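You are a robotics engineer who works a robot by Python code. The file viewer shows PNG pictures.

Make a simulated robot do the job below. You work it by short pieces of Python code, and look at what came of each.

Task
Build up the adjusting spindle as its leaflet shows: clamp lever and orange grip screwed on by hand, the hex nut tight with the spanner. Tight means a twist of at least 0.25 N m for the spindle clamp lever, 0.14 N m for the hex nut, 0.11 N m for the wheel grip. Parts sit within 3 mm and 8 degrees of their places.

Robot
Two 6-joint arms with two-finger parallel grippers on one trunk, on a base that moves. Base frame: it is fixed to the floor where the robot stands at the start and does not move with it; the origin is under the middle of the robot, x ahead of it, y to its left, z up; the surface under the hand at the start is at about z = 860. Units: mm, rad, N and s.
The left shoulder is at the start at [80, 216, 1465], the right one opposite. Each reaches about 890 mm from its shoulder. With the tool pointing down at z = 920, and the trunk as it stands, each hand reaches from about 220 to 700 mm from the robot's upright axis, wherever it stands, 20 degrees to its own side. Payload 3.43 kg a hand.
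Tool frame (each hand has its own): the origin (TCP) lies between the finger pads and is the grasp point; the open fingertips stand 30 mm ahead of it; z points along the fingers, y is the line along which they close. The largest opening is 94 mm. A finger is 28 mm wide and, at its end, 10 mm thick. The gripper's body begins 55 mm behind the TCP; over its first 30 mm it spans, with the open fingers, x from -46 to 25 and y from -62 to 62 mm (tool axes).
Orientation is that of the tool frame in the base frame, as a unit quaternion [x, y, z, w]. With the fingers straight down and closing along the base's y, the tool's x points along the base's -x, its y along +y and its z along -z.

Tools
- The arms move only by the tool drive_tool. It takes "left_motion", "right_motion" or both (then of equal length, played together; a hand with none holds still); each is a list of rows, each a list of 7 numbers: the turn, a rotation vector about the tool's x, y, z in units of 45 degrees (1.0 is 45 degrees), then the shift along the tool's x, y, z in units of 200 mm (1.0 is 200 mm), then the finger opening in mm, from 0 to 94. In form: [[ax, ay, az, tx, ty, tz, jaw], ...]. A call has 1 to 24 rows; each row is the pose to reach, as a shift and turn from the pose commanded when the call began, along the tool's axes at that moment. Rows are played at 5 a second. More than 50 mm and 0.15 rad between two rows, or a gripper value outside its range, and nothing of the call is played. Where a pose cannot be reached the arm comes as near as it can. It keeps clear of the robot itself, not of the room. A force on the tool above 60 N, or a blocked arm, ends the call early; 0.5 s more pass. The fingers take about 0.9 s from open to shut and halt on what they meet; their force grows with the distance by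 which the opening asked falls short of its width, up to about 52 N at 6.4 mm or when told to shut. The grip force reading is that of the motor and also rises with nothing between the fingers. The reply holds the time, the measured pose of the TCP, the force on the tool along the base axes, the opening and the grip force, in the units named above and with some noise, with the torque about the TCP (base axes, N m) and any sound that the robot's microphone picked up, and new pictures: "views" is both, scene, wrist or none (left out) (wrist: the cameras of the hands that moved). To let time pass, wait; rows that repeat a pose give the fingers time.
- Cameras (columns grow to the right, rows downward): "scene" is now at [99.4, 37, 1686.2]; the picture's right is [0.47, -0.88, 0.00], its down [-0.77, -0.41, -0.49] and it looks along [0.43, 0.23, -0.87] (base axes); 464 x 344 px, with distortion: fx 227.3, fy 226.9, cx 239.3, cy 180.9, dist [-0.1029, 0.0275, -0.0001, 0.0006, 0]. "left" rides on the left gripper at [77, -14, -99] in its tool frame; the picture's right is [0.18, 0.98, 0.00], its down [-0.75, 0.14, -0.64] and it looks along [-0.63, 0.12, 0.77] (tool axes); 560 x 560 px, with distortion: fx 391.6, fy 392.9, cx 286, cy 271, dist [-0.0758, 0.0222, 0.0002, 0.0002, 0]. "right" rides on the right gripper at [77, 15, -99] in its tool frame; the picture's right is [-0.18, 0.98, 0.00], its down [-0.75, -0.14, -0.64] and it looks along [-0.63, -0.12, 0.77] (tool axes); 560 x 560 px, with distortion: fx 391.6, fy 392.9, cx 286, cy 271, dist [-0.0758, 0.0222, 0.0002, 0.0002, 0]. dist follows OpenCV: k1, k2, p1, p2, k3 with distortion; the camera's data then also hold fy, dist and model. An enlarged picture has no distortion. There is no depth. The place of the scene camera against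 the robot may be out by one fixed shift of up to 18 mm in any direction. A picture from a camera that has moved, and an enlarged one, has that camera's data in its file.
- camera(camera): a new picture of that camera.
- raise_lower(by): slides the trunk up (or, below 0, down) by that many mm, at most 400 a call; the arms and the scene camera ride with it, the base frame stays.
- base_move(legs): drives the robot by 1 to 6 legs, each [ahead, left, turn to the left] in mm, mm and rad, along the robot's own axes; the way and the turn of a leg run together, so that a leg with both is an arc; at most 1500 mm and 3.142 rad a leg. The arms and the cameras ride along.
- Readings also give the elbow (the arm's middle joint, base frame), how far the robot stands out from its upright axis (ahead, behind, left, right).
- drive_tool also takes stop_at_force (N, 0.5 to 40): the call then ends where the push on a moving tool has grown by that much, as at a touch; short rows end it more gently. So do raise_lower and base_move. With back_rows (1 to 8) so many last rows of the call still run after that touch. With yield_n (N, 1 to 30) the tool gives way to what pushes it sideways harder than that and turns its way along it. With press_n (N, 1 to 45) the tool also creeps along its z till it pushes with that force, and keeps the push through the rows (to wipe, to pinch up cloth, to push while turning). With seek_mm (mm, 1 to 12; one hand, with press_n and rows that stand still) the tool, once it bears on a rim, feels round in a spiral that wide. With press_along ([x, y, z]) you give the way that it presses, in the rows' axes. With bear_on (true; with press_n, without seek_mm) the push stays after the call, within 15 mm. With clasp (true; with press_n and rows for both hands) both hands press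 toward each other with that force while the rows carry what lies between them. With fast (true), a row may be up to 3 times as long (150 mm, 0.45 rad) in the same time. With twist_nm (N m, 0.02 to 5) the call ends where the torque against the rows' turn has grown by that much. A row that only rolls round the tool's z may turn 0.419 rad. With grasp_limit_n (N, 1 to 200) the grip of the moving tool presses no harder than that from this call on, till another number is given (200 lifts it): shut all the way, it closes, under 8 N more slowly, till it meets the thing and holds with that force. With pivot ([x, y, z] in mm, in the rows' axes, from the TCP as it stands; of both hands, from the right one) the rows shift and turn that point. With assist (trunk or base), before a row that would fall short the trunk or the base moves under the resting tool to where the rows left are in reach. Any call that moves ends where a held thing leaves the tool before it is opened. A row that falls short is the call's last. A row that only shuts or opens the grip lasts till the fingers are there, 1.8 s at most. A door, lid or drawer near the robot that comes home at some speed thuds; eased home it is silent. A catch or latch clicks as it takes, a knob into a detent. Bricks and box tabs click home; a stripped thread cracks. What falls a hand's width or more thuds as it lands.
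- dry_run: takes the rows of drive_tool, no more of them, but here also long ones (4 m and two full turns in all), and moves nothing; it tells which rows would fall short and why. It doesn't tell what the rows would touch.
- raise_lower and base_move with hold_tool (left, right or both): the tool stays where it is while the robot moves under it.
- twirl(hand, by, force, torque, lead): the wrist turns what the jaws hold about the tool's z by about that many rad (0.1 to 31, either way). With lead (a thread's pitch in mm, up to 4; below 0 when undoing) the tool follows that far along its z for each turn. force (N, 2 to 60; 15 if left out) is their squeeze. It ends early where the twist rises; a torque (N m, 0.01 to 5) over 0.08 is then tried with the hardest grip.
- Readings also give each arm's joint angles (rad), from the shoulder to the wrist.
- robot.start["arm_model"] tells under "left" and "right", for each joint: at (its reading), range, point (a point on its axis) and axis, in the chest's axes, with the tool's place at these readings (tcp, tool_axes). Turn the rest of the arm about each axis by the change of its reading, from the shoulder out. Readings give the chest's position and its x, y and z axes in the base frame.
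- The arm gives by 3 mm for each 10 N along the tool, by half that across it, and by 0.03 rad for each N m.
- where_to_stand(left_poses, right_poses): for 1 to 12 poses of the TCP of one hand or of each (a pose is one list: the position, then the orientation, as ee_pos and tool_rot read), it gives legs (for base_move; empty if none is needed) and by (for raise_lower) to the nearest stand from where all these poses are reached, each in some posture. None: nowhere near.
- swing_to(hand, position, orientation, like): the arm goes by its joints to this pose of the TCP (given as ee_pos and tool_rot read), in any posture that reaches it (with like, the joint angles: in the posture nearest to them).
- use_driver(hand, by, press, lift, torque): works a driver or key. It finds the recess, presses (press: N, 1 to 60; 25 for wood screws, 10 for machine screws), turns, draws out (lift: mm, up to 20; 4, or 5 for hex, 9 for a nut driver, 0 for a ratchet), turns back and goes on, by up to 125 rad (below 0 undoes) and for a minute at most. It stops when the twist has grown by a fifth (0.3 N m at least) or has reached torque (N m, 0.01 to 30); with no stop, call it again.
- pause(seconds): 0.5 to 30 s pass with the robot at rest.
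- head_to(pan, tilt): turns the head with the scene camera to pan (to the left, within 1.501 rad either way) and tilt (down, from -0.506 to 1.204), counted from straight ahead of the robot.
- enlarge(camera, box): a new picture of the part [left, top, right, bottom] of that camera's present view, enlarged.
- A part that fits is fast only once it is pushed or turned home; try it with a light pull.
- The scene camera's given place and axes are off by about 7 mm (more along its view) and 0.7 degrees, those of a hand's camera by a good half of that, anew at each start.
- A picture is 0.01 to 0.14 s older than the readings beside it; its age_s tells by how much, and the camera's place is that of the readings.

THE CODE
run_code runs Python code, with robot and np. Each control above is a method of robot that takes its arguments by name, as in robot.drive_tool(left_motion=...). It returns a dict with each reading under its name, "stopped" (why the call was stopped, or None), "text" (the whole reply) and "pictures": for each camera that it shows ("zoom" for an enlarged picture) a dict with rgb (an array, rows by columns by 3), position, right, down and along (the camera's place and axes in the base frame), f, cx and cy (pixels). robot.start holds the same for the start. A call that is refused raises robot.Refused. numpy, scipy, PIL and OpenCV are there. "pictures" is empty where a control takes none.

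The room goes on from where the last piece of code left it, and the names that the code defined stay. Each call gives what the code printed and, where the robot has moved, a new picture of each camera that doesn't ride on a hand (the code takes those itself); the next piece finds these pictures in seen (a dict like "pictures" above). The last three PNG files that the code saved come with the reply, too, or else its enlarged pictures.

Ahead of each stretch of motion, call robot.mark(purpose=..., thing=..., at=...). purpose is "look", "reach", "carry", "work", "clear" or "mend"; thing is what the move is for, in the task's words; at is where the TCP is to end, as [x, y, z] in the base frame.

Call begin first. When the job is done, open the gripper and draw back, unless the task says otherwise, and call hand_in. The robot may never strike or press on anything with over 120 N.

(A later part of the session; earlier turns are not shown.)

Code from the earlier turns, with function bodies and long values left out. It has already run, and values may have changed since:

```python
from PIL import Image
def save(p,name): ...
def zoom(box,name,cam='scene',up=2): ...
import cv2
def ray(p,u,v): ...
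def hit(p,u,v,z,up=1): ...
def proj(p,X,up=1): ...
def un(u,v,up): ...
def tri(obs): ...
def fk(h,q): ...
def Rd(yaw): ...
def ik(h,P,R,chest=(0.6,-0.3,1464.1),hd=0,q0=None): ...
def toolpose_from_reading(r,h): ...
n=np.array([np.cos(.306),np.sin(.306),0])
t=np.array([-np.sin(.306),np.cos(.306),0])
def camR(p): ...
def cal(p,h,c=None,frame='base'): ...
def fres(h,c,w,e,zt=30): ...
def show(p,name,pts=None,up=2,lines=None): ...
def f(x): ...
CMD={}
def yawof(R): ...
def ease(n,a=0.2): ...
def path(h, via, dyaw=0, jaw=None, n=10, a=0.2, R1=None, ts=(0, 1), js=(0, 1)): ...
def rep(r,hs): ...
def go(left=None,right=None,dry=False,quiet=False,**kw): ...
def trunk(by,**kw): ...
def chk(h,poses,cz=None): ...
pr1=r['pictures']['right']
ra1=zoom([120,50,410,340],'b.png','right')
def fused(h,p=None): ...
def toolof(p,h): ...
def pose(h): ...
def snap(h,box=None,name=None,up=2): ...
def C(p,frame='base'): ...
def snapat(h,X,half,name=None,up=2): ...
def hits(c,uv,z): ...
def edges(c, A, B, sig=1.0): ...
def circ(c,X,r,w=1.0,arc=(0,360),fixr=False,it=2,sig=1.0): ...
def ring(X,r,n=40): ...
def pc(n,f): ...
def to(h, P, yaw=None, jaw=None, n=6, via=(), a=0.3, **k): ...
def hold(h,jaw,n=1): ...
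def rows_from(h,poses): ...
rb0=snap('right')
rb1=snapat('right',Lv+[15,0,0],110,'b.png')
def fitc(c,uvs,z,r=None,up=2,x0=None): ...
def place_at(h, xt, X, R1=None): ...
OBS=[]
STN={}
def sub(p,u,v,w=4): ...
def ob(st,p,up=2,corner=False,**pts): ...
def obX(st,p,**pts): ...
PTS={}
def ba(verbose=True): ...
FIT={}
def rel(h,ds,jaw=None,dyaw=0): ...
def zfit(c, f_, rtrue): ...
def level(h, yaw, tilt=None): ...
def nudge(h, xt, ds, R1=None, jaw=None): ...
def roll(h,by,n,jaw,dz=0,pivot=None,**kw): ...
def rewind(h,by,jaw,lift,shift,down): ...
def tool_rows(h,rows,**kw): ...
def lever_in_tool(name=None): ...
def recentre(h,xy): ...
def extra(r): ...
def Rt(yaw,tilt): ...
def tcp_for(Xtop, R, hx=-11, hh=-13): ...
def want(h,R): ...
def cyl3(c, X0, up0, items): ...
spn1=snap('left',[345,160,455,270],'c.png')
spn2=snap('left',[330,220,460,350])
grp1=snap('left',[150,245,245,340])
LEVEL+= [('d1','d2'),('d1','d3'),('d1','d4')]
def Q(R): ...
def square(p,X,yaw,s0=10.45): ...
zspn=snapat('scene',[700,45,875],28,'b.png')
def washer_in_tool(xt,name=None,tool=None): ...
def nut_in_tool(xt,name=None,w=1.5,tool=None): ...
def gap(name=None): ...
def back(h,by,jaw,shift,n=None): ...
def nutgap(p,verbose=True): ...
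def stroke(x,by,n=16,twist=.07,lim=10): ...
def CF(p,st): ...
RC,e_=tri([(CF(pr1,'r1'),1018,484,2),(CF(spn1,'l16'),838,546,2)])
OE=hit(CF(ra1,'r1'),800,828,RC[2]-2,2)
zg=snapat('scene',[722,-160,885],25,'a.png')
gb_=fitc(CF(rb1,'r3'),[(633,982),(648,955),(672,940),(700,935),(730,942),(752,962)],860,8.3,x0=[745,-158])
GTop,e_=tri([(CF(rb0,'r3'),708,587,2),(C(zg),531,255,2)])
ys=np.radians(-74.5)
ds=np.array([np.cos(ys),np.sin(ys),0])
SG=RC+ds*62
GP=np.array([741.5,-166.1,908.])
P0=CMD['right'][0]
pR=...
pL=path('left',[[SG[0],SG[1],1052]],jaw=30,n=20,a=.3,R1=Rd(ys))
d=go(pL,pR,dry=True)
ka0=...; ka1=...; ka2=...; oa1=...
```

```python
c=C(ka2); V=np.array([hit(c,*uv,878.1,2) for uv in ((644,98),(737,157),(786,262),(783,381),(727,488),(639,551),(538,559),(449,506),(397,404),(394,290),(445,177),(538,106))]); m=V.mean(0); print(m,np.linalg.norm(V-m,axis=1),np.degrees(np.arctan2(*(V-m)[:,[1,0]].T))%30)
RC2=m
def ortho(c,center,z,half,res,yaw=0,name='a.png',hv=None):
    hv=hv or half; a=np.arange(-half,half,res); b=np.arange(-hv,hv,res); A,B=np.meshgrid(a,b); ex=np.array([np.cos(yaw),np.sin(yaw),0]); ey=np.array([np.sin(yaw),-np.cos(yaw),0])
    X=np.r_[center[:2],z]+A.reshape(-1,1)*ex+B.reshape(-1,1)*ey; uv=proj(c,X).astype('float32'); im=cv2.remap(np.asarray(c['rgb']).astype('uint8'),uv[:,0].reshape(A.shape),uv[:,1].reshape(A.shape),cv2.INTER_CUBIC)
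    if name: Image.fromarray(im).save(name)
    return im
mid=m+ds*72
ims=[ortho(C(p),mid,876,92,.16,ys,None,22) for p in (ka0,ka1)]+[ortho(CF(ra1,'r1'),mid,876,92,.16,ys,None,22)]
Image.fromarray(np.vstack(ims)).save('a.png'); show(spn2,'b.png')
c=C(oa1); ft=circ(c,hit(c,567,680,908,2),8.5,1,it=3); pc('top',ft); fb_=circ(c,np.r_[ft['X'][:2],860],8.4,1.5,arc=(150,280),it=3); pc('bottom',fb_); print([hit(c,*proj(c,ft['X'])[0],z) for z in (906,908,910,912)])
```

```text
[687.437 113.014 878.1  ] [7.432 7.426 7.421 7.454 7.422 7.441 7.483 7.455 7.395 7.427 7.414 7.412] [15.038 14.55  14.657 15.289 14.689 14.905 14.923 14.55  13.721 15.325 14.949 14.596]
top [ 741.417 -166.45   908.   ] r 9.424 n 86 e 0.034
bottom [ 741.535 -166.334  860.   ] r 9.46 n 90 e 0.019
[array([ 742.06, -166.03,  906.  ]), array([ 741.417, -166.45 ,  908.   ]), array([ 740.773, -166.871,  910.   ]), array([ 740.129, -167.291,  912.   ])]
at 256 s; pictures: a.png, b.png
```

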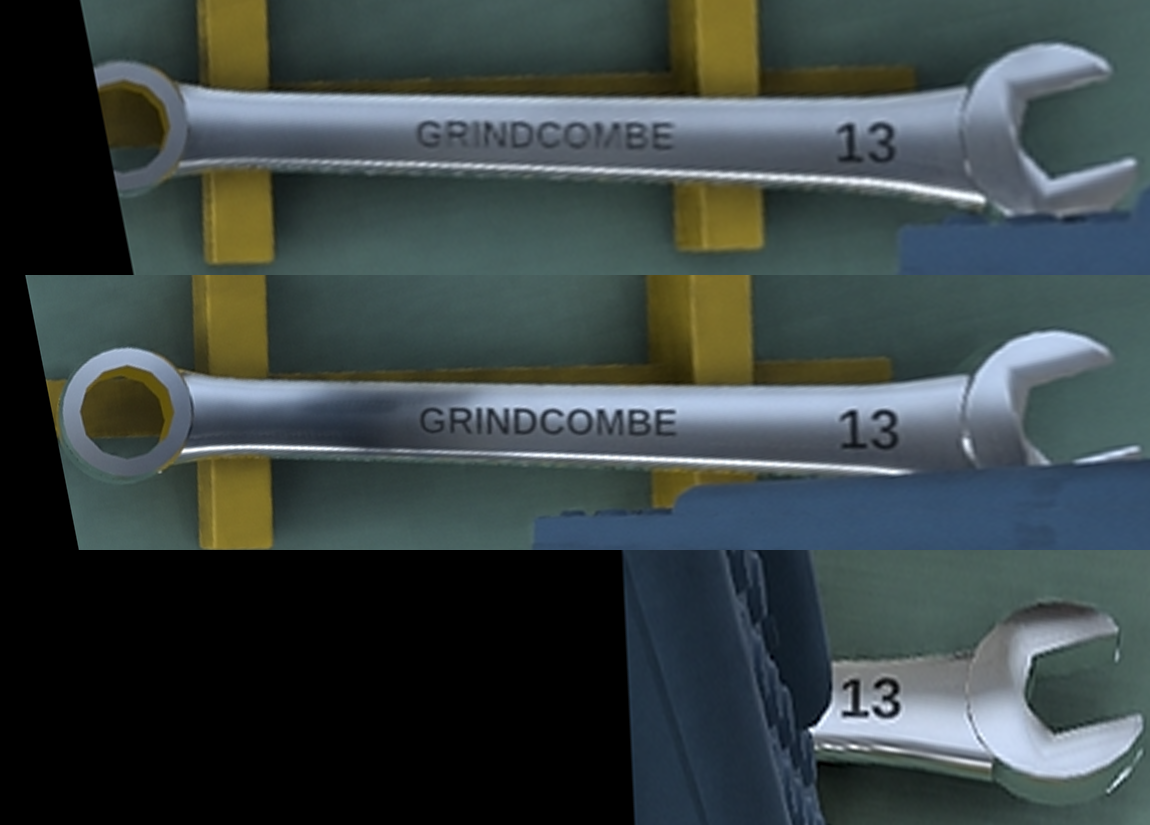

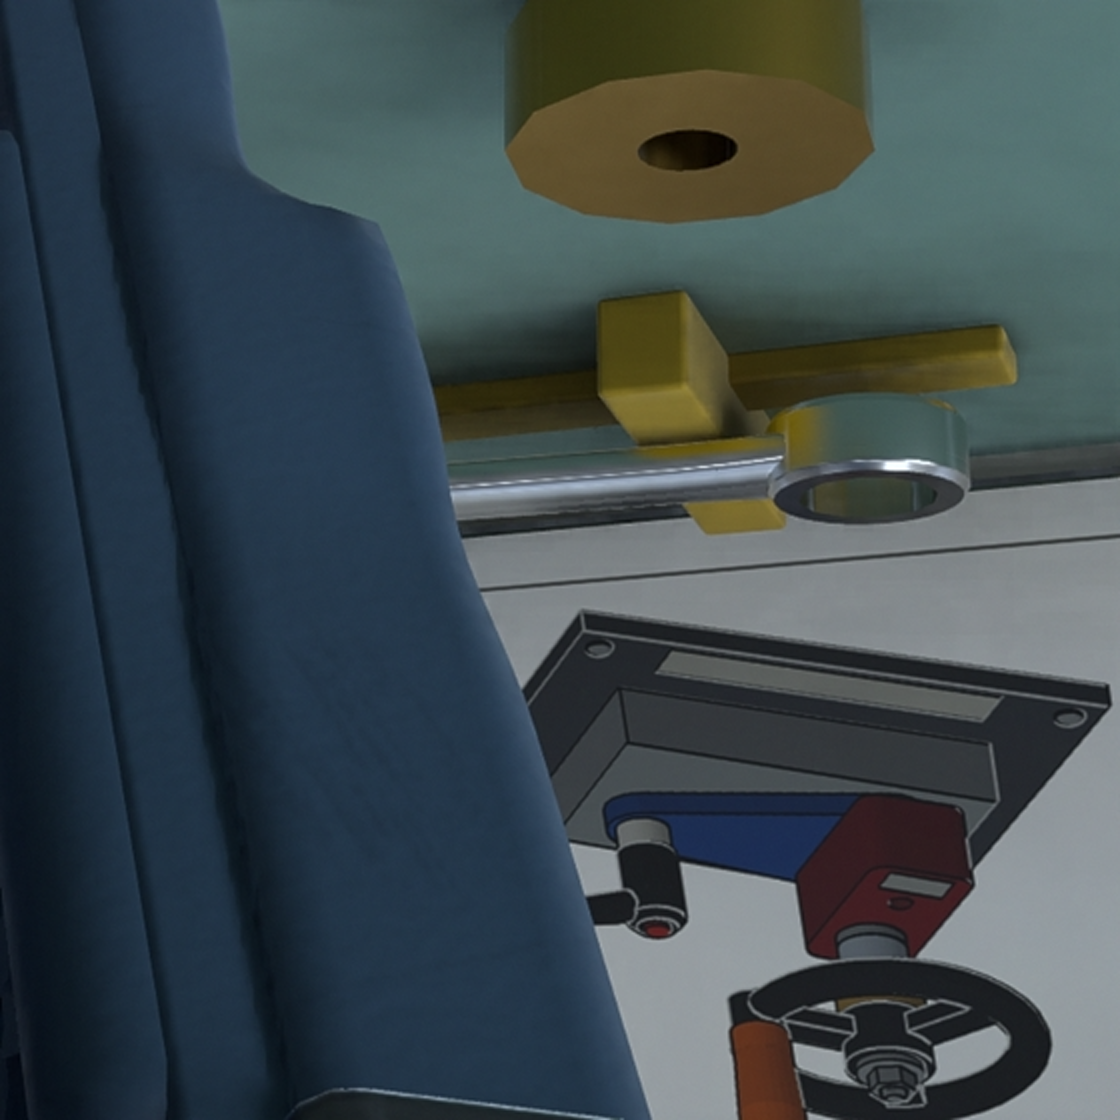

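```python
GP=ft['X'].copy()
robot.mark(purpose='reach',thing='orange wheel grip',at=[741.5,-166.4,912])
r=trunk(-87,hold_tool='left'); CMD['left']=pose('left')
ys=np.radians(-75.7); ds=np.array([np.cos(ys),np.sin(ys),0]); SG=RC2+ds*68
robot.mark(purpose='reach',thing='spanner',at=[float(SG[0]),float(SG[1]),899])
pL=path('left',[[SG[0],SG[1],916]],dyaw=ys+np.pi-yawof(CMD['left'][1]),jaw=28,n=12,a=.25,R1=Rd(ys+np.pi)); chk('left',pL); d=go(pL,dry=True)
if 'every row' in d['text']:
    r=go(pL,fast=True); kb1=snap('left',[110,0,470,360],'a.png'); kb2=snapat('left',RC2+ds*150,60,'b.png')
oa2=snapat('right',GP-[0,0,22],110,'c.png'); c=C(oa2); P,R=oa2['tool']; f_=circ(c,GP,9.42,2,it=4); pc('top',f_); xg=R.T@(zfit(c,f_,9.424)-P); print(xg,R[:2,2])
```

```text
t 257.6 stopped: None {}
  left [703.6, 53.7, 939.1] yaw -1.294 z [ 0.006 -0.005] F [1.1, -1.0, -0.3] M [0.01, 0.0, 0.03] w 30.8 g 0.0 q [-0.253, 0.997, 0.0, 0.796, 0.003, -1.785, -1.042]
  right [743.0, -169.0, 912.1] yaw 0.698 z [-0.001  0.008] F [0.7, 0.4, 0.5] M [0.0, 0.0, 0.01] w 37.8 g 0.1 q [-0.068, 1.171, 0.0, 0.353, 0.005, -1.525, -0.63]
[0.4, 0.7, 1275.2] [-607.0, 233.0]
left max err 0.0 min margin 0.223 q end [-0.265  1.011  0.     0.696  0.    -1.707  2.085]
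every row is in reach
t 260.5 stopped: None {}
  left [704.6, 47.2, 915.3] yaw 1.819 z [-0.004  0.001] F [-0.3, -0.3, 0.5] M [-0.02, 0.0, 0.0] w 28.2 g 0.0 q [-0.265, 1.016, 0.0, 0.686, 0.0, -1.707, 2.084]
top [ 742.724 -166.813  908.   ] r 9.412 n 86 e 0.04
[-1.36   1.605  3.759] [-0.001  0.006]
at 260 s; pictures: scene, a.png, b.png, c.png
```

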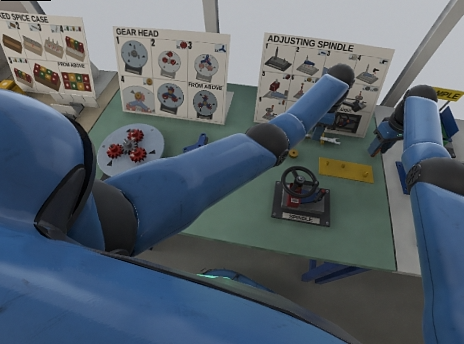

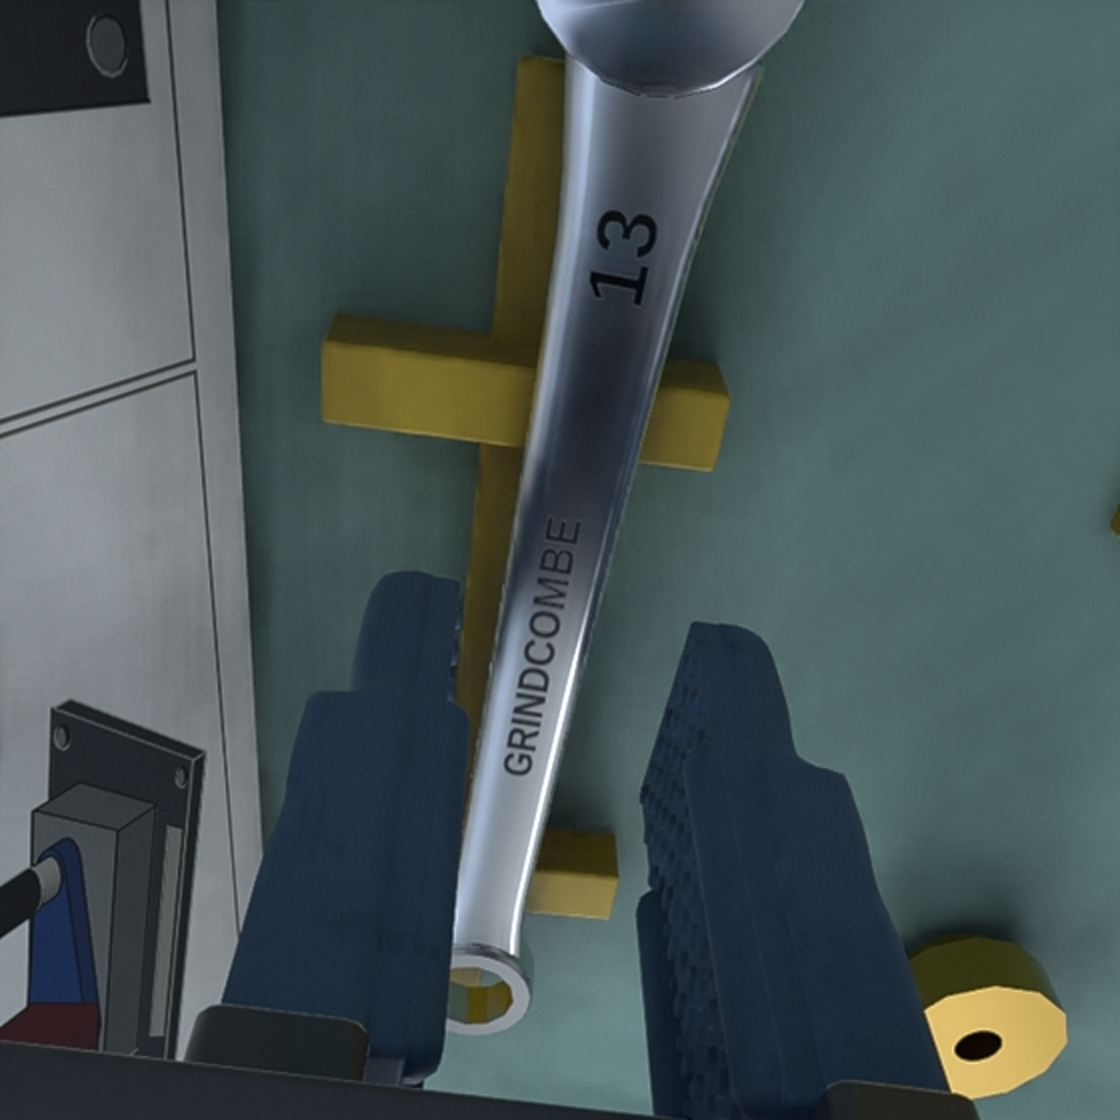

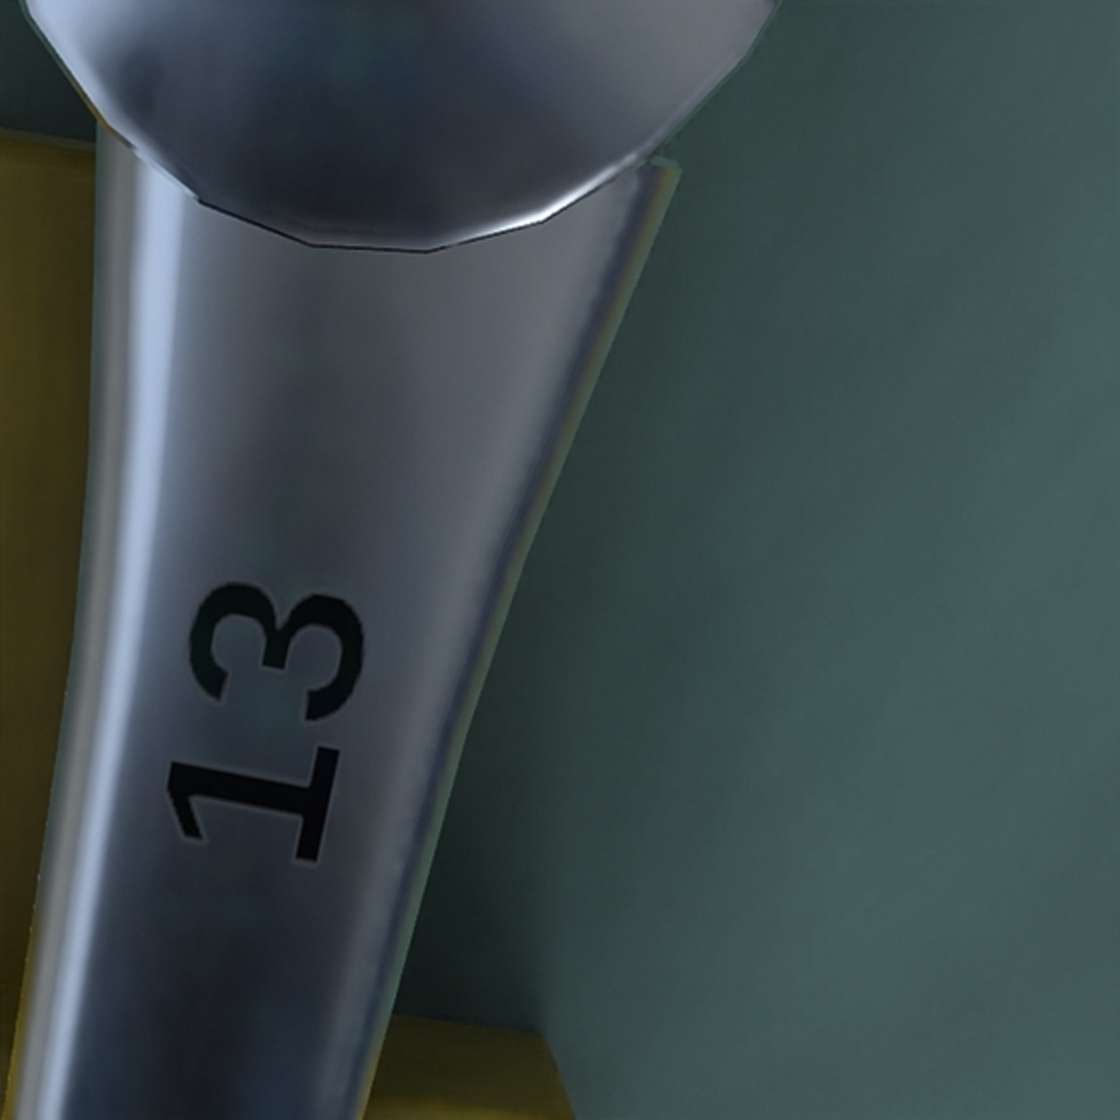

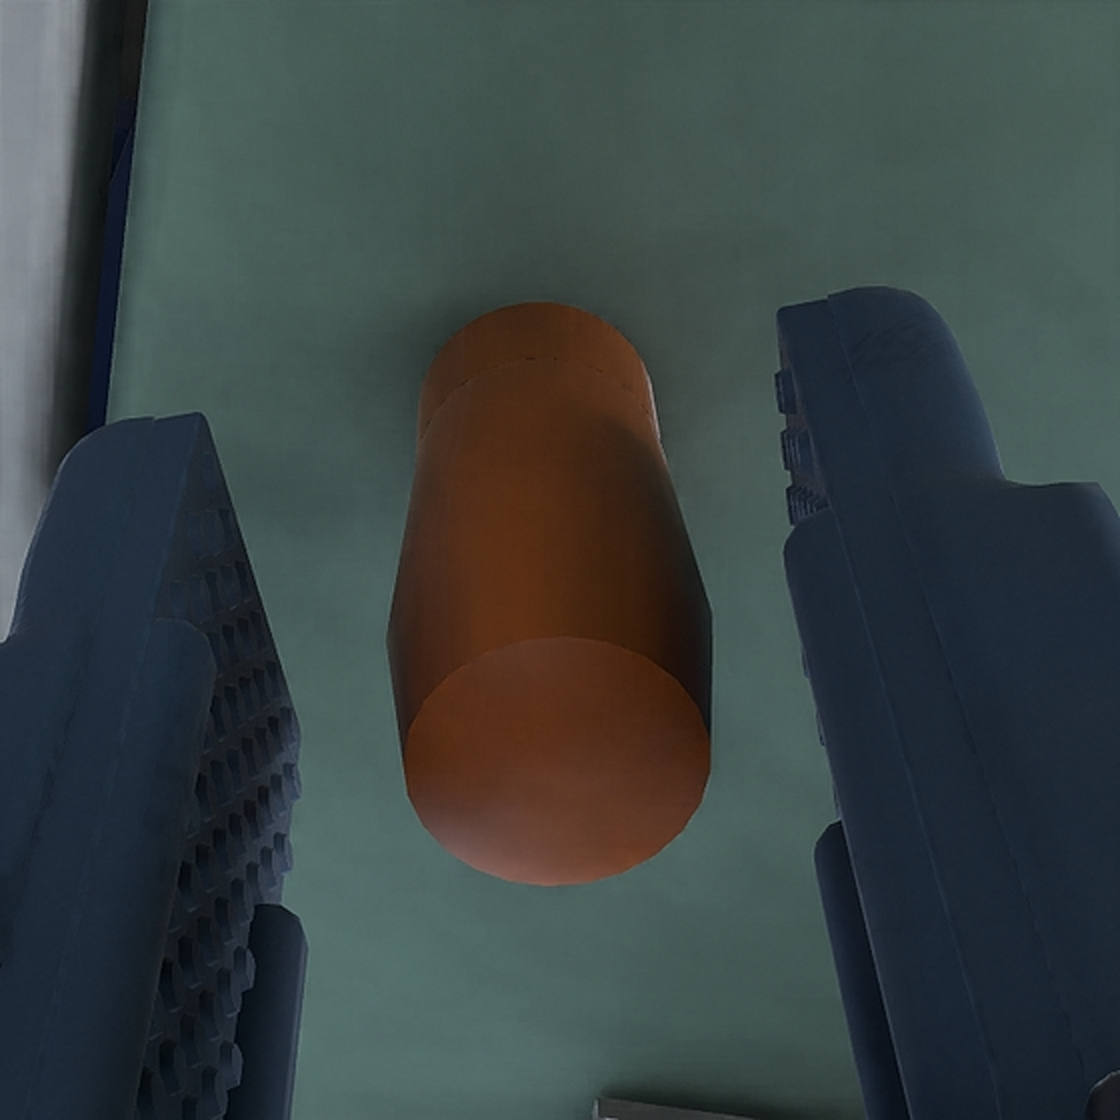

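```python
c1,c2=C(ka1),C(kb1)
print('ring',tri([(c1,659,106,2),(c2,474,995,2)])); print('1 foot',tri([(c1,487,756,2),(c2,641,286,2)])); print('G',tri([(c1,575,450,2),(c2,517,763,2)])); print('E',tri([(c1,533,636,2),(c2,562,531,2)]))
print('rest1 corners',tri([(c1,474,259,2),(c2,618,874,2)]),tri([(c1,481,188,2),(c2,612,917,2)]))
for uv in ((323,341),(321,421),(729,398),(715,470)): X=hit(c2,*uv,872,2); print('rest2',(X-RC2)@ds)
c3=CF(spn2,'l17')
def onplane(c,u,v,X0,nn): o,d_=ray(c,*un(u,v,2)); return o+d_*((X0-o)@nn)/(d_@nn)
ns=np.array([-ds[1],ds[0],0]); print('shank bottom/top near',[onplane(c3,600,v,RC2-ns*5.5,ns)[2].round(1) for v in (448,470)],'far top',onplane(c3,600,512,RC2+ns*4.5,ns)[2])
SG=RC2+ds*100; ortho(c2,SG,876,45,.08,ys,'a.png',25)
```

```text
ring (array([687.985, 113.432, 877.038]), [0.72, 0.72])
1 foot (array([714.626,  -0.69 , 875.442]), [1.44, 1.44])
G (array([700.627,  65.485, 875.437]), [1.19, 1.19])
E (array([710.266,  29.59 , 875.269]), [1.22, 1.22])
rest1 corners (array([674.324,  83.385, 869.717]), [1.1, 1.1]) (array([671.12 ,  92.557, 869.997]), [0.8, 0.8])
rest2 103.04409434203203
rest2 93.51129645679572
rest2 105.40249245738303
rest2 96.37300036443625
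shank bottom/top near [np.float64(872.2), np.float64(874.9)] far top 876.4257923165734
at 260 s; pictures: a.png
```

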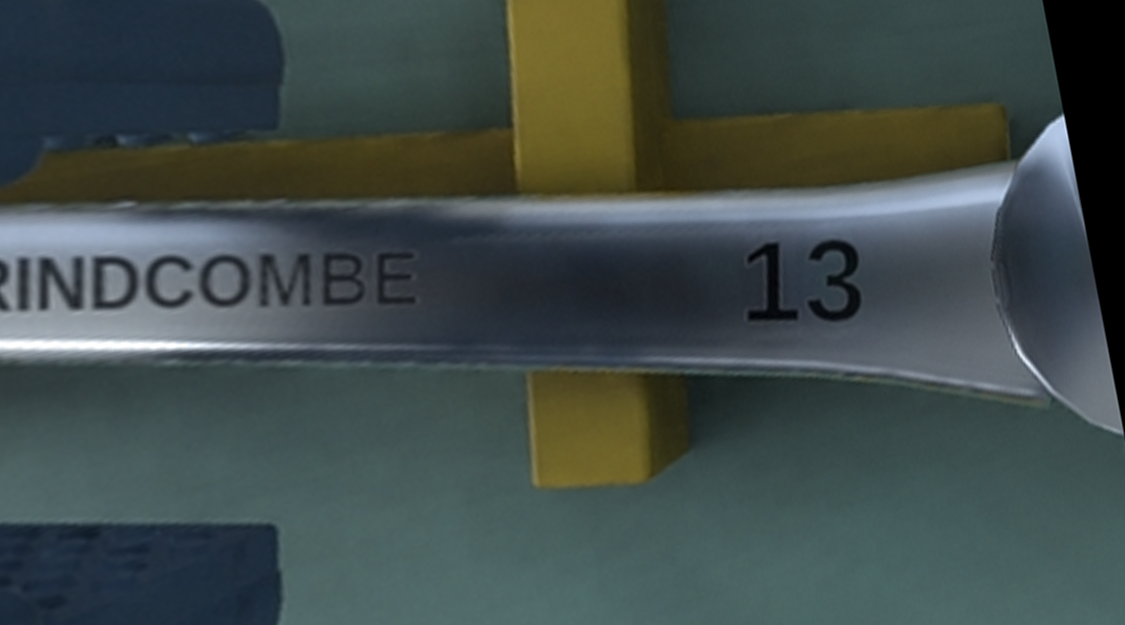

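```python
G=np.r_[(SG+ns*2.3)[:2],900.3]
robot.mark(purpose='reach',thing='spanner',at=list(map(float,G)))
pL=to('left',G+[0,0,2.4],jaw=26,n=7,via=[G-ds*3+[0,0,11]],R1=level('left',ys+np.pi)); P1,R1,_=pL[-1]; pL+=[(P1-[0,0,k],R1,26) for k in (1.2,2.4)]
P,R=oa2['tool']; pR=path('right',[CMD['right'][0]+R@[xg[0],xg[1],0]],jaw=34,n=9,R1=level('right',.7))
r=go(pL,pR,stop_at_force=3)
kb3=snap('left',[110,0,470,360],'b.png'); P,R=kb3['tool']; print(P); ortho(C(kb3),P+R@[25,0,0],875,45,.08,yawof(R)+np.pi,'a.png',25)
oa3=snapat('right',GP-[0,0,22],110); c=C(oa3); P,R=oa3['tool']; f_=circ(c,GP,9.42,2,it=4); xg=R.T@(zfit(c,f_,9.424)-P); print(xg,R[:2,2])
```

```text
t 263.2 stopped: None {}
  left [712.3, 17.1, 902.9] yaw 1.816 z [0.003 0.   ] F [1.2, 0.8, 2.8] M [0.03, -0.02, -0.01] w 24.9 g 0.0 q [-0.304, 1.187, 0.0, 0.288, 0.0, -1.471, 2.121]
  right [742.5, -166.4, 912.0] yaw 0.696 z [ 0.004 -0.001] F [0.4, 0.2, -1.5] M [0.03, -0.01, 0.0] w 34.6 g 0.0 q [-0.075, 1.169, 0.0, 0.358, -0.002, -1.525, -0.623]
[712.736  16.797 902.268]
[0.349 0.014 4.249] [ 0.003 -0.001]
at 263 s; pictures: scene, b.png, a.png
```

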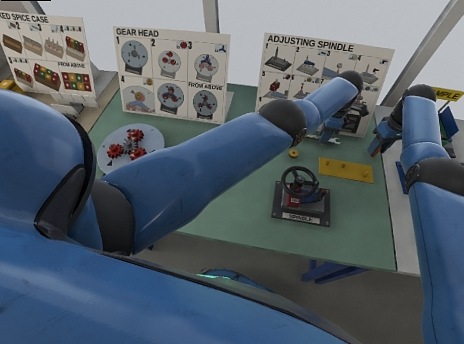

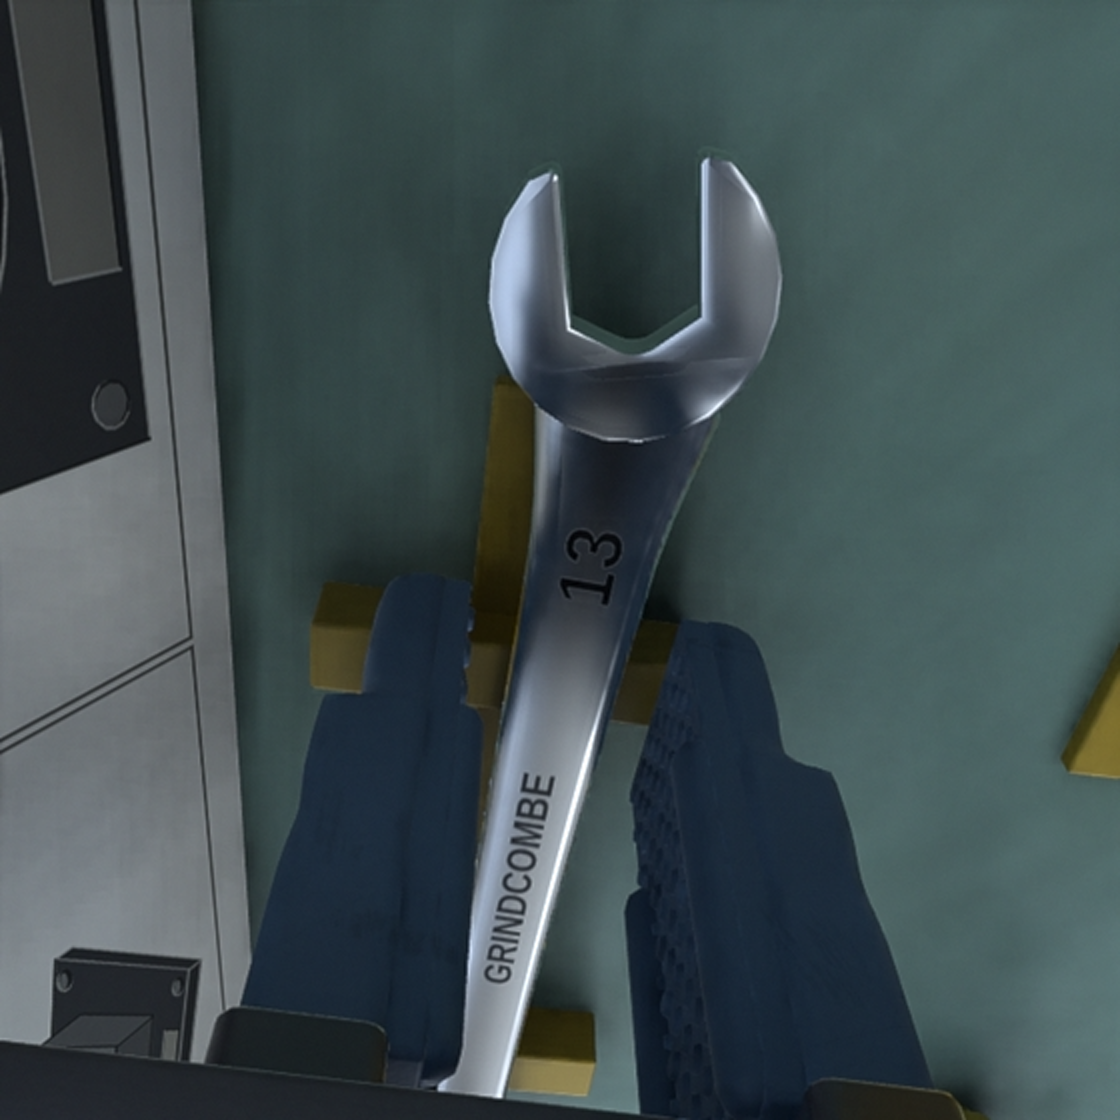

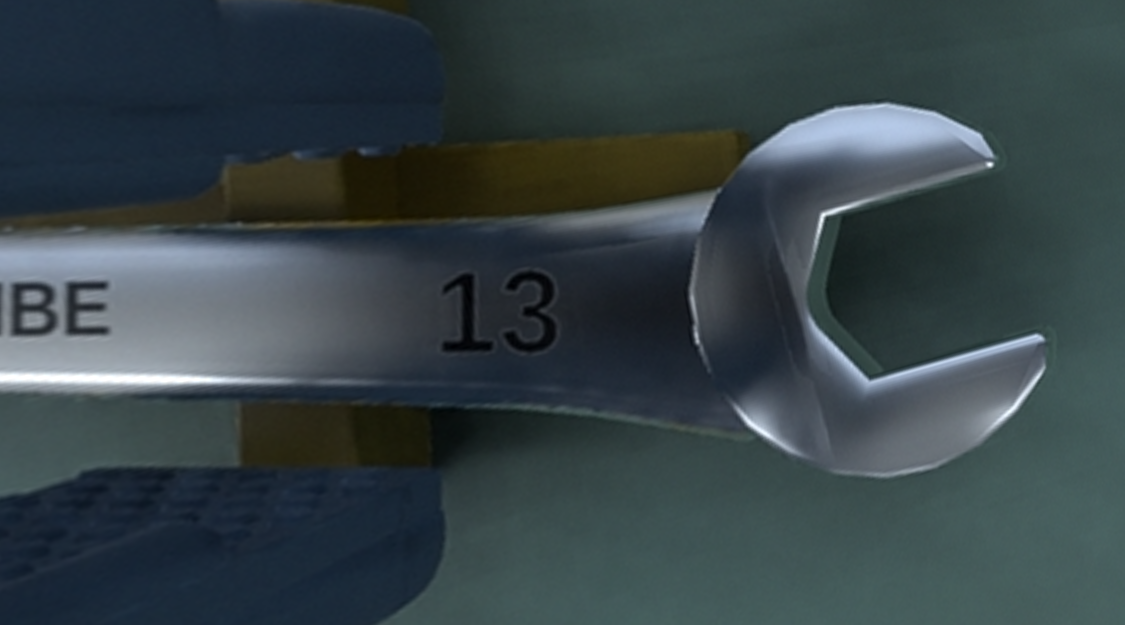

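```python
ob('k1',ka1,sr=(659,106),s1=(487,756),sG=(575,450),sE=(533,636),ra=(474,259),rb=(481,188),peg=(29,872))
ob('k2',kb1,sr=(474,995),s1=(641,286),sG=(517,763),sE=(562,531),ra=(618,874),rb=(612,917),rc=(323,341),rd=(321,421))
ob('k3',kb3,s1=(606,586),sG=(498,972),sE=(538,787),ra=(596,1056),rb=(592,1093),rc=(311,624),rd=(311,686))
LEVEL+=[('ra','rb'),('ra','rc'),('ra','rd')]
ba(['sr','s1','sG','sE','ra','rc']); print([FIT[k][0] for k in ('k1','k2','k3')],[STN[k][1][0] for k in ('k1','k2','k3')],CMD['left'][0])
```

```text
cost 6953.374825935728 299
[ 6.203 -2.903 -0.974 -9.971 -7.094  6.4   -6.902 -3.409  5.291  6.434 -5.491  8.161 13.816  0.94 ] 
 [0.217 0.131 0.257 0.638 0.928 0.619 0.226 0.17  0.252 0.937 1.206 0.734 0.043 0.096]
[('l5', 'peg', array([-0.3,  4.7])), ('r1', 'k1', array([ 0.7, -2.7])), ('r1', 'peg', array([-4.4,  6. ])), ('l7', 'k1', array([2.6, 1.4])), ('r0', 'bfr', array([0.4, 2.5])), ('l8', 'peg', array([-0.7,  3.4])), ('r0', 'stud', array([-2.9, -0.8])), ('l11', 'peg', array([1.5, 3.9])), ('r5', 'l1', array([-2.8, -2.1])), ('l13', 'k1', array([-3.6, -2.2])), ('l13', 'peg', array([-6.2,  4.2])), ('l13', 'wash', array([2.8, 0.1])), ('l16', 'k1', array([-2.7, -0.4])), ('l21', 'peg', array([-0.4,  4.1])), ('l22', 'peg', array([-0.7,  3.1])), ('k1', 's1', array([5.2, 1.4])), ('k1', 'sG', array([6.2, 0.2])), ('k1', 'sE', array([5.3, 1.3])), ('k1', 'ra', array([-4. ,  1.8])), ('k1', 'rb', array([-7.3, -2.2])), ('k1', 'peg', array([ -8.3, -26.2])), ('k2', 'sr', array([ 2.7, -0.3])), ('k2', 's1', array([0.6, 4. ])), ('k2', 'sG', array([3.5, 0.3])), ('k2', 'sE', array([2.6, 4.9])), ('k2', 'rb', array([-4.3, -3.7])), ('k2', 'rd', array([-0.1, -2.9])), ('k3', 's1', array([ 2.7, -4. ])), ('k3', 'sG', array([ 2.8, -0.6])), ('k3', 'sE', array([ 1.5, -5. ])),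 ('k3', 'ra', array([-2.5,  2.9])), ('k3', 'rb', array([-5.5, -2. ])), ('k3', 'rc', array([1. , 2.7])), ('k3', 'rd', array([0.1, 3.7]))]
ra [663.333 101.017 849.943] [0.23  0.262 0.422]
rc [743.453  29.493 849.93 ] [0.256 0.251 0.424]
s1 [706.306   6.649 847.533] [0.224 0.253 0.422]
sE [701.7    41.656 850.765] [0.22  0.244 0.4  ]
sG [691.752  81.527 853.961] [0.222 0.254 0.402]
sr [678.956 132.716 860.054] [0.243 0.309 0.467]
[array([691.614,  71.523, 926.603]), array([700.918,  47.961, 915.033]), array([711.336,  13.872, 900.19 ])] [array([702.931,  53.72 , 939.598]), array([704.512,  46.644, 915.56 ]), array([712.736,  16.797, 902.268])] [714.088  17.157 900.74 ]
at 263 s; pictures: none, as the robot has not moved
```

```python
OBS[:]=[(o[0],o[1],o[2],o[3]*(3 if o[0][0]=='k' else 1)) for o in OBS if not(o[0]=='k1' and o[1]=='peg')]; del LEVEL[-3:]
ba(['sr','s1','sG','sE','ra','rb','rc','rd']); print([FIT[k][0] for k in ('k1','k2','k3')],[STN[k][1][0] for k in ('k1','k2','k3')],CMD['left'][0])
P,R=FIT['k3']; print([R.T@(PTS[k]-P) for k in ('s1','sE','sG','rc','rd')])
kb4=snapat('left',P+R@[5,0,28],70,'a.png')
```

```text
cost 295.26453009209763 294
[ 4.788 -2.868 -0.813 -4.919 -1.563 -2.318 -7.535 -4.466  5.572  2.272 -1.867  2.118 13.716  0.697] 
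 [0.218 0.13  0.265 0.645 0.947 0.628 0.228 0.17  0.255 0.934 1.205 0.739 0.043 0.098]
[('r5', 'l1', array([-2.6, -1.2]))]
ra [674.229  83.341 869.593] [0.366 0.425 0.621]
rb [670.931  92.483 869.982] [0.367 0.43  0.623]
rc [745.549  21.722 870.443] [0.33  0.96  2.014]
rd [742.779  31.428 869.289] [0.335 1.138 2.121]
s1 [714.796  -0.728 875.011] [0.325 0.347 0.727]
sE [710.14   29.624 875.426] [0.329 0.388 0.656]
sG [700.525  65.49  875.357] [0.338 0.423 0.605]
sr [687.88  113.461 877.034] [0.374 0.455 0.727]
[array([703.611,  54.081, 939.522]), array([703.591,  46.124, 915.617]), array([712.977,  16.956, 902.288])] [array([702.931,  53.72 , 939.598]), array([704.512,  46.644, 915.56 ]), array([712.736,  16.797, 902.268])] [714.088  17.157 900.74 ]
[array([17.538,  2.627, 27.305]), array([-13.034,  -0.248,  26.835]), array([-50.162,   0.346,  26.824]), array([  3.241, -32.651,  31.956]), array([ -6.849, -32.323,  33.087])]
at 263 s; pictures: a.png
```

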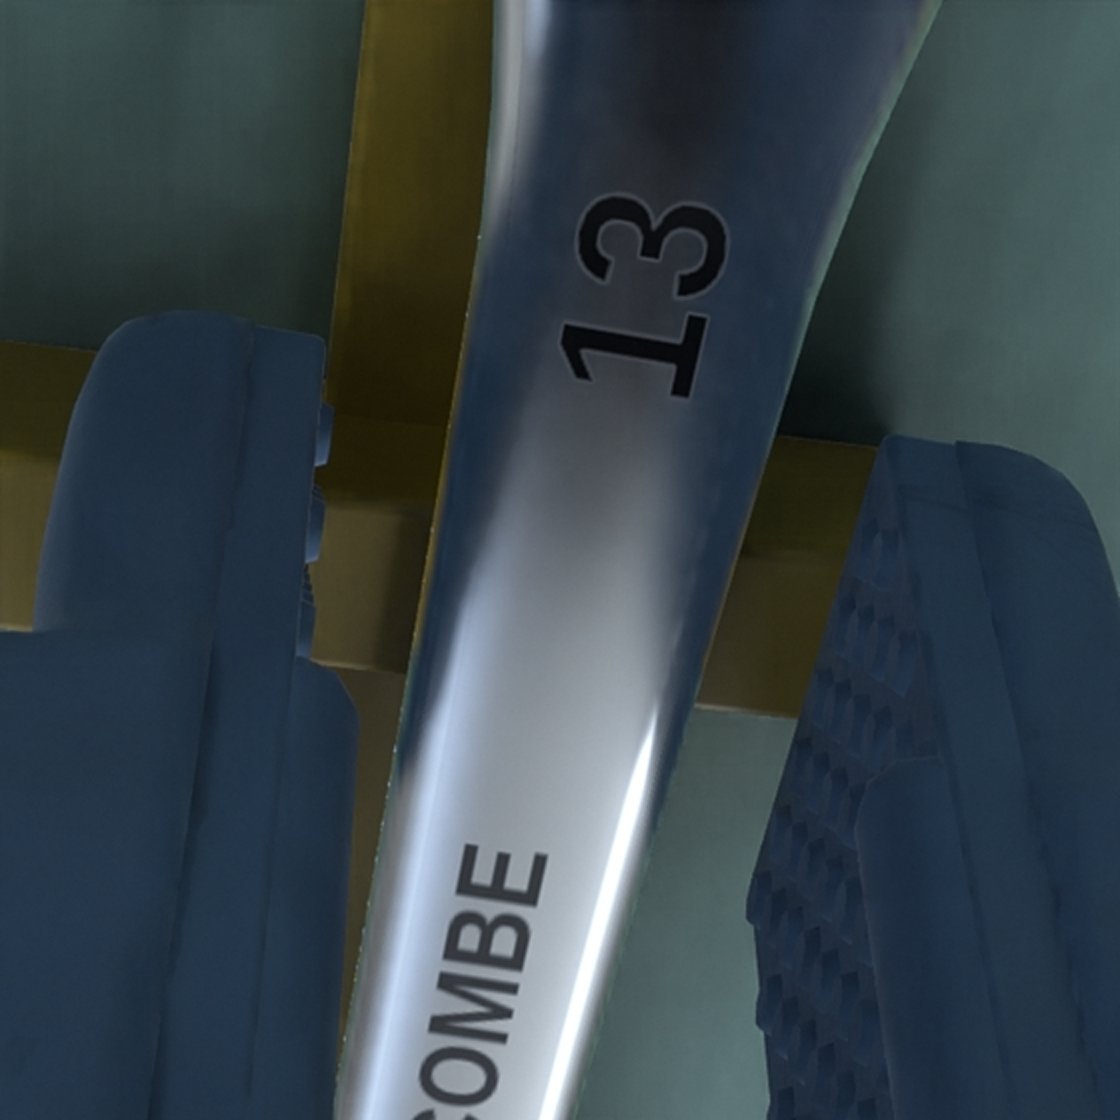

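```python
r=go(left=[(CMD['left'][0]+[0,0,.6],CMD['left'][1],j) for j in (21,0)],right=[(CMD['right'][0],CMD['right'][1],j) for j in (30,0)],grasp_limit_n=38)
kb5=snap('left',[110,0,470,360],'b.png'); P,R=kb5['tool']; SPICK=(P.copy(),R.copy()); print(P,R[:2,2]); ortho(C(kb5),P+R@[25,0,0],P[2]-27,45,.08,yawof(R)+np.pi,'a.png',25)
oa4=snapat('right',GP-[0,0,22],110,'c.png'); c=C(oa4); P,R=oa4['tool']; f_=circ(c,GP,9.42,2,it=4); OT=R.T@(zfit(c,f_,9.424)-P); OU=R.T@[0,0,1.]; print(OT,f_['n'],R[:2,2]); f2=circ(c,P+R@(OT-48*OU),9.46,1,arc=(160,270),it=3,fixr=True); OB=R.T@(f2['X']-P); print(OB,f2['n'])
```

```text
t 265.0 stopped: None {}
  left [712.4, 17.3, 902.9] yaw 1.816 z [ 0.    -0.003] F [-0.7, -0.6, 1.4] M [0.02, 0.01, 0.01] w 13.7 g 31.6 q [-0.302, 1.206, 0.0, 0.248, 0.002, -1.452, 2.119]
  right [744.5, -166.2, 913.1] yaw 0.696 z [0.002 0.001] F [-0.7, 0.1, 0.7] M [0.0, 0.09, -0.01] w 20.4 g 30.2 q [-0.075, 1.169, 0.0, 0.36, 0.0, -1.527, -0.623]
[713.504  17.408 901.925] [ 0.001 -0.002]
[0.677 0.053 5.058] 74 [0.002 0.001]
[ 0.621 -0.236 53.059] 90
at 265 s; pictures: scene, b.png, a.png, c.png
```

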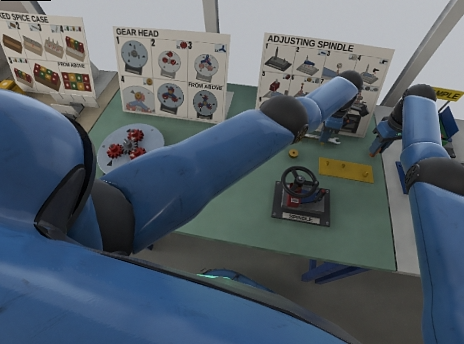

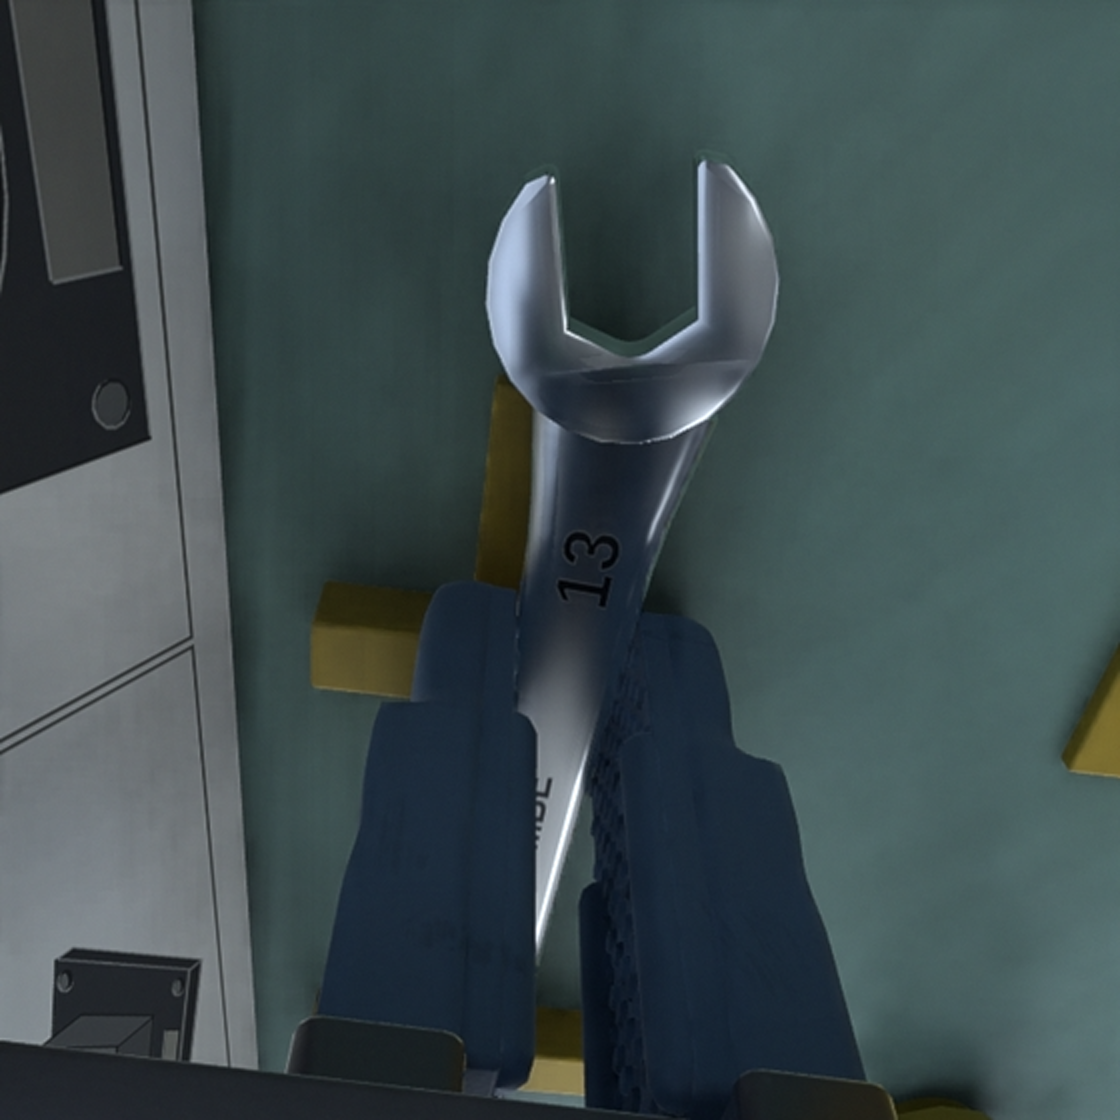

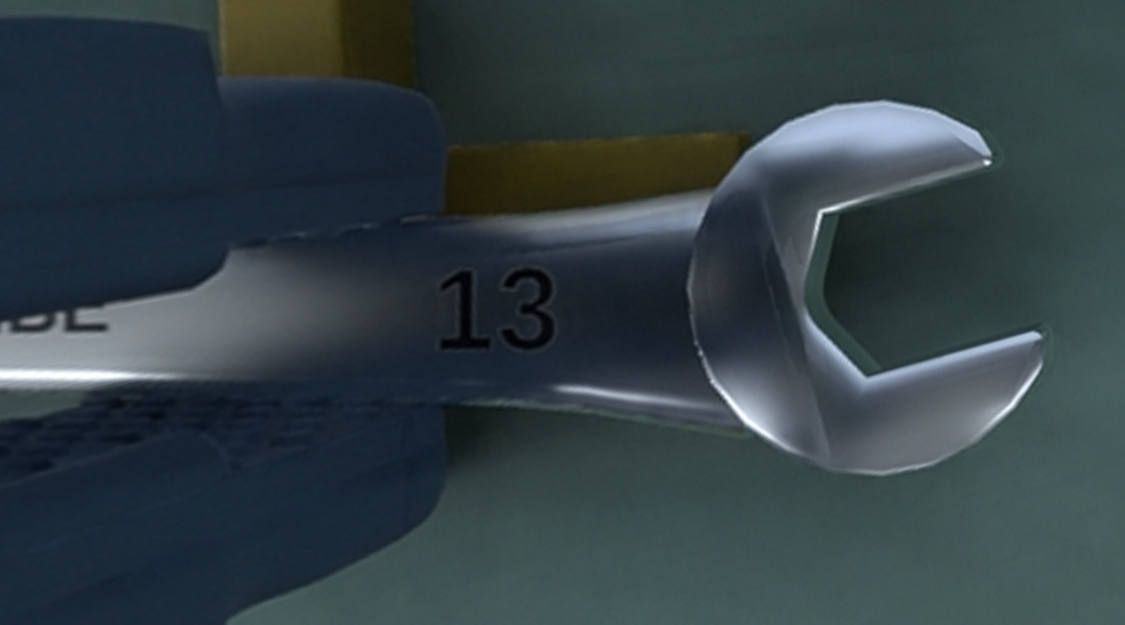

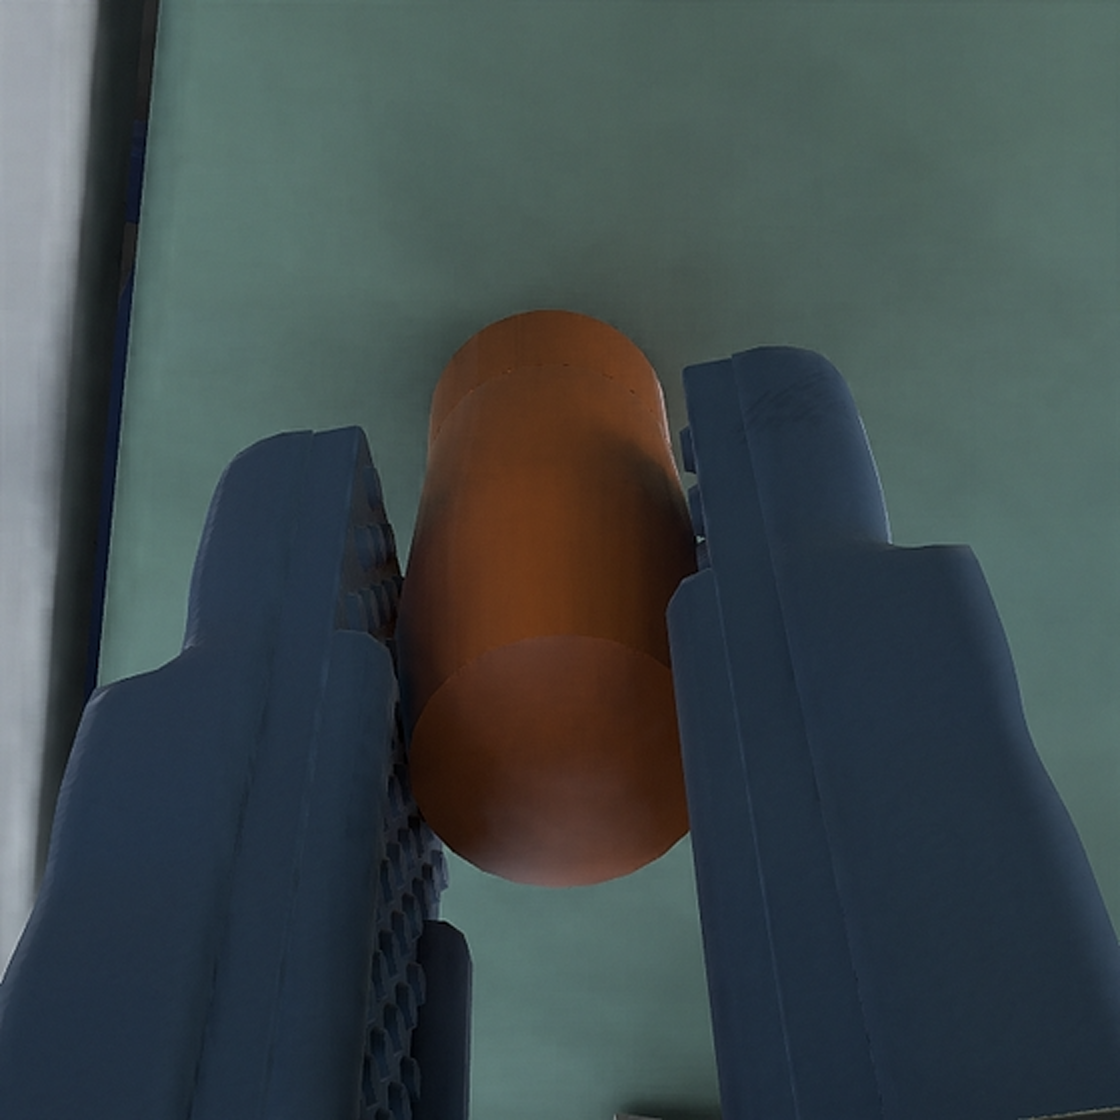

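```python
robot.mark(purpose='carry',thing='spanner',at=[440,85,1010])
r=trunk(15)
kb6=snap('left',[110,0,470,360],'b.png')
def shift_of(p0,p1,box):
    g=lambda p:cv2.Laplacian(cv2.GaussianBlur(cv2.cvtColor(np.asarray(p['rgb']).astype('uint8'),cv2.COLOR_RGB2GRAY).astype('float32'),(0,0),1),-1)
    a,b=np.abs(g(p0)),np.abs(g(p1)); x0,y0,x1,y1=box; m=cv2.matchTemplate(b[y0-15:y1+15,x0-15:x1+15],a[y0:y1,x0:x1],cv2.TM_CCOEFF_NORMED); _,v,_,l=cv2.minMaxLoc(m); return l[0]-15,l[1]-15,round(v,2)
s1=shift_of(kb5,kb6,(235,70,395,230)); s2=shift_of(kb5,kb6,(272,260,315,310)); print(s1,s2)
if max(abs(s1[0]),abs(s1[1]),abs(s2[0]),abs(s2[1]))<=1 and r['left_width']>12.5:
    r=trunk(216); kb7=snap('left',[110,0,470,360],'b.png'); print(shift_of(kb5,kb7,(235,70,395,230)))
```

```text
t 266.0 stopped: None {}
  left [714.2, 17.7, 916.9] yaw 1.816 z [ 0.    -0.003] F [0.1, 0.1, -1.4] M [-0.04, 0.01, 0.0] w 13.7 g 32.1 q [-0.304, 1.206, 0.0, 0.244, 0.002, -1.449, 2.121]
  right [742.3, -167.3, 926.3] yaw 0.696 z [0.002 0.001] F [0.1, 0.8, -0.8] M [-0.04, -0.02, 0.0] w 20.4 g 30.5 q [-0.073, 1.159, 0.0, 0.38, -0.002, -1.536, -0.625]
[1.2, -0.9, 1289.9] [-622.0, 218.0]
(0, 0, 0.99) (0, 0, 0.99)
t 269.2 stopped: None {}
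  left [713.0, 17.5, 1130.9] yaw 1.816 z [ 0.    -0.003] F [0.4, -0.6, -1.1] M [0.02, 0.02, -0.01] w 13.7 g 31.4 q [-0.304, 1.196, 0.0, 0.265, 0.002, -1.459, 2.121]
  right [741.7, -166.0, 1142.2] yaw 0.698 z [-0.001 -0.004] F [0.5, 0.4, -0.1] M [-0.02, -0.01, -0.06] w 20.4 g 30.5 q [-0.075, 1.171, 0.0, 0.353, -0.002, -1.522, -0.623]
[1.7, 1.4, 1508.1] [-838.0, 2.0]
(0, 0, 0.85)
at 269 s; pictures: scene, b.png
```

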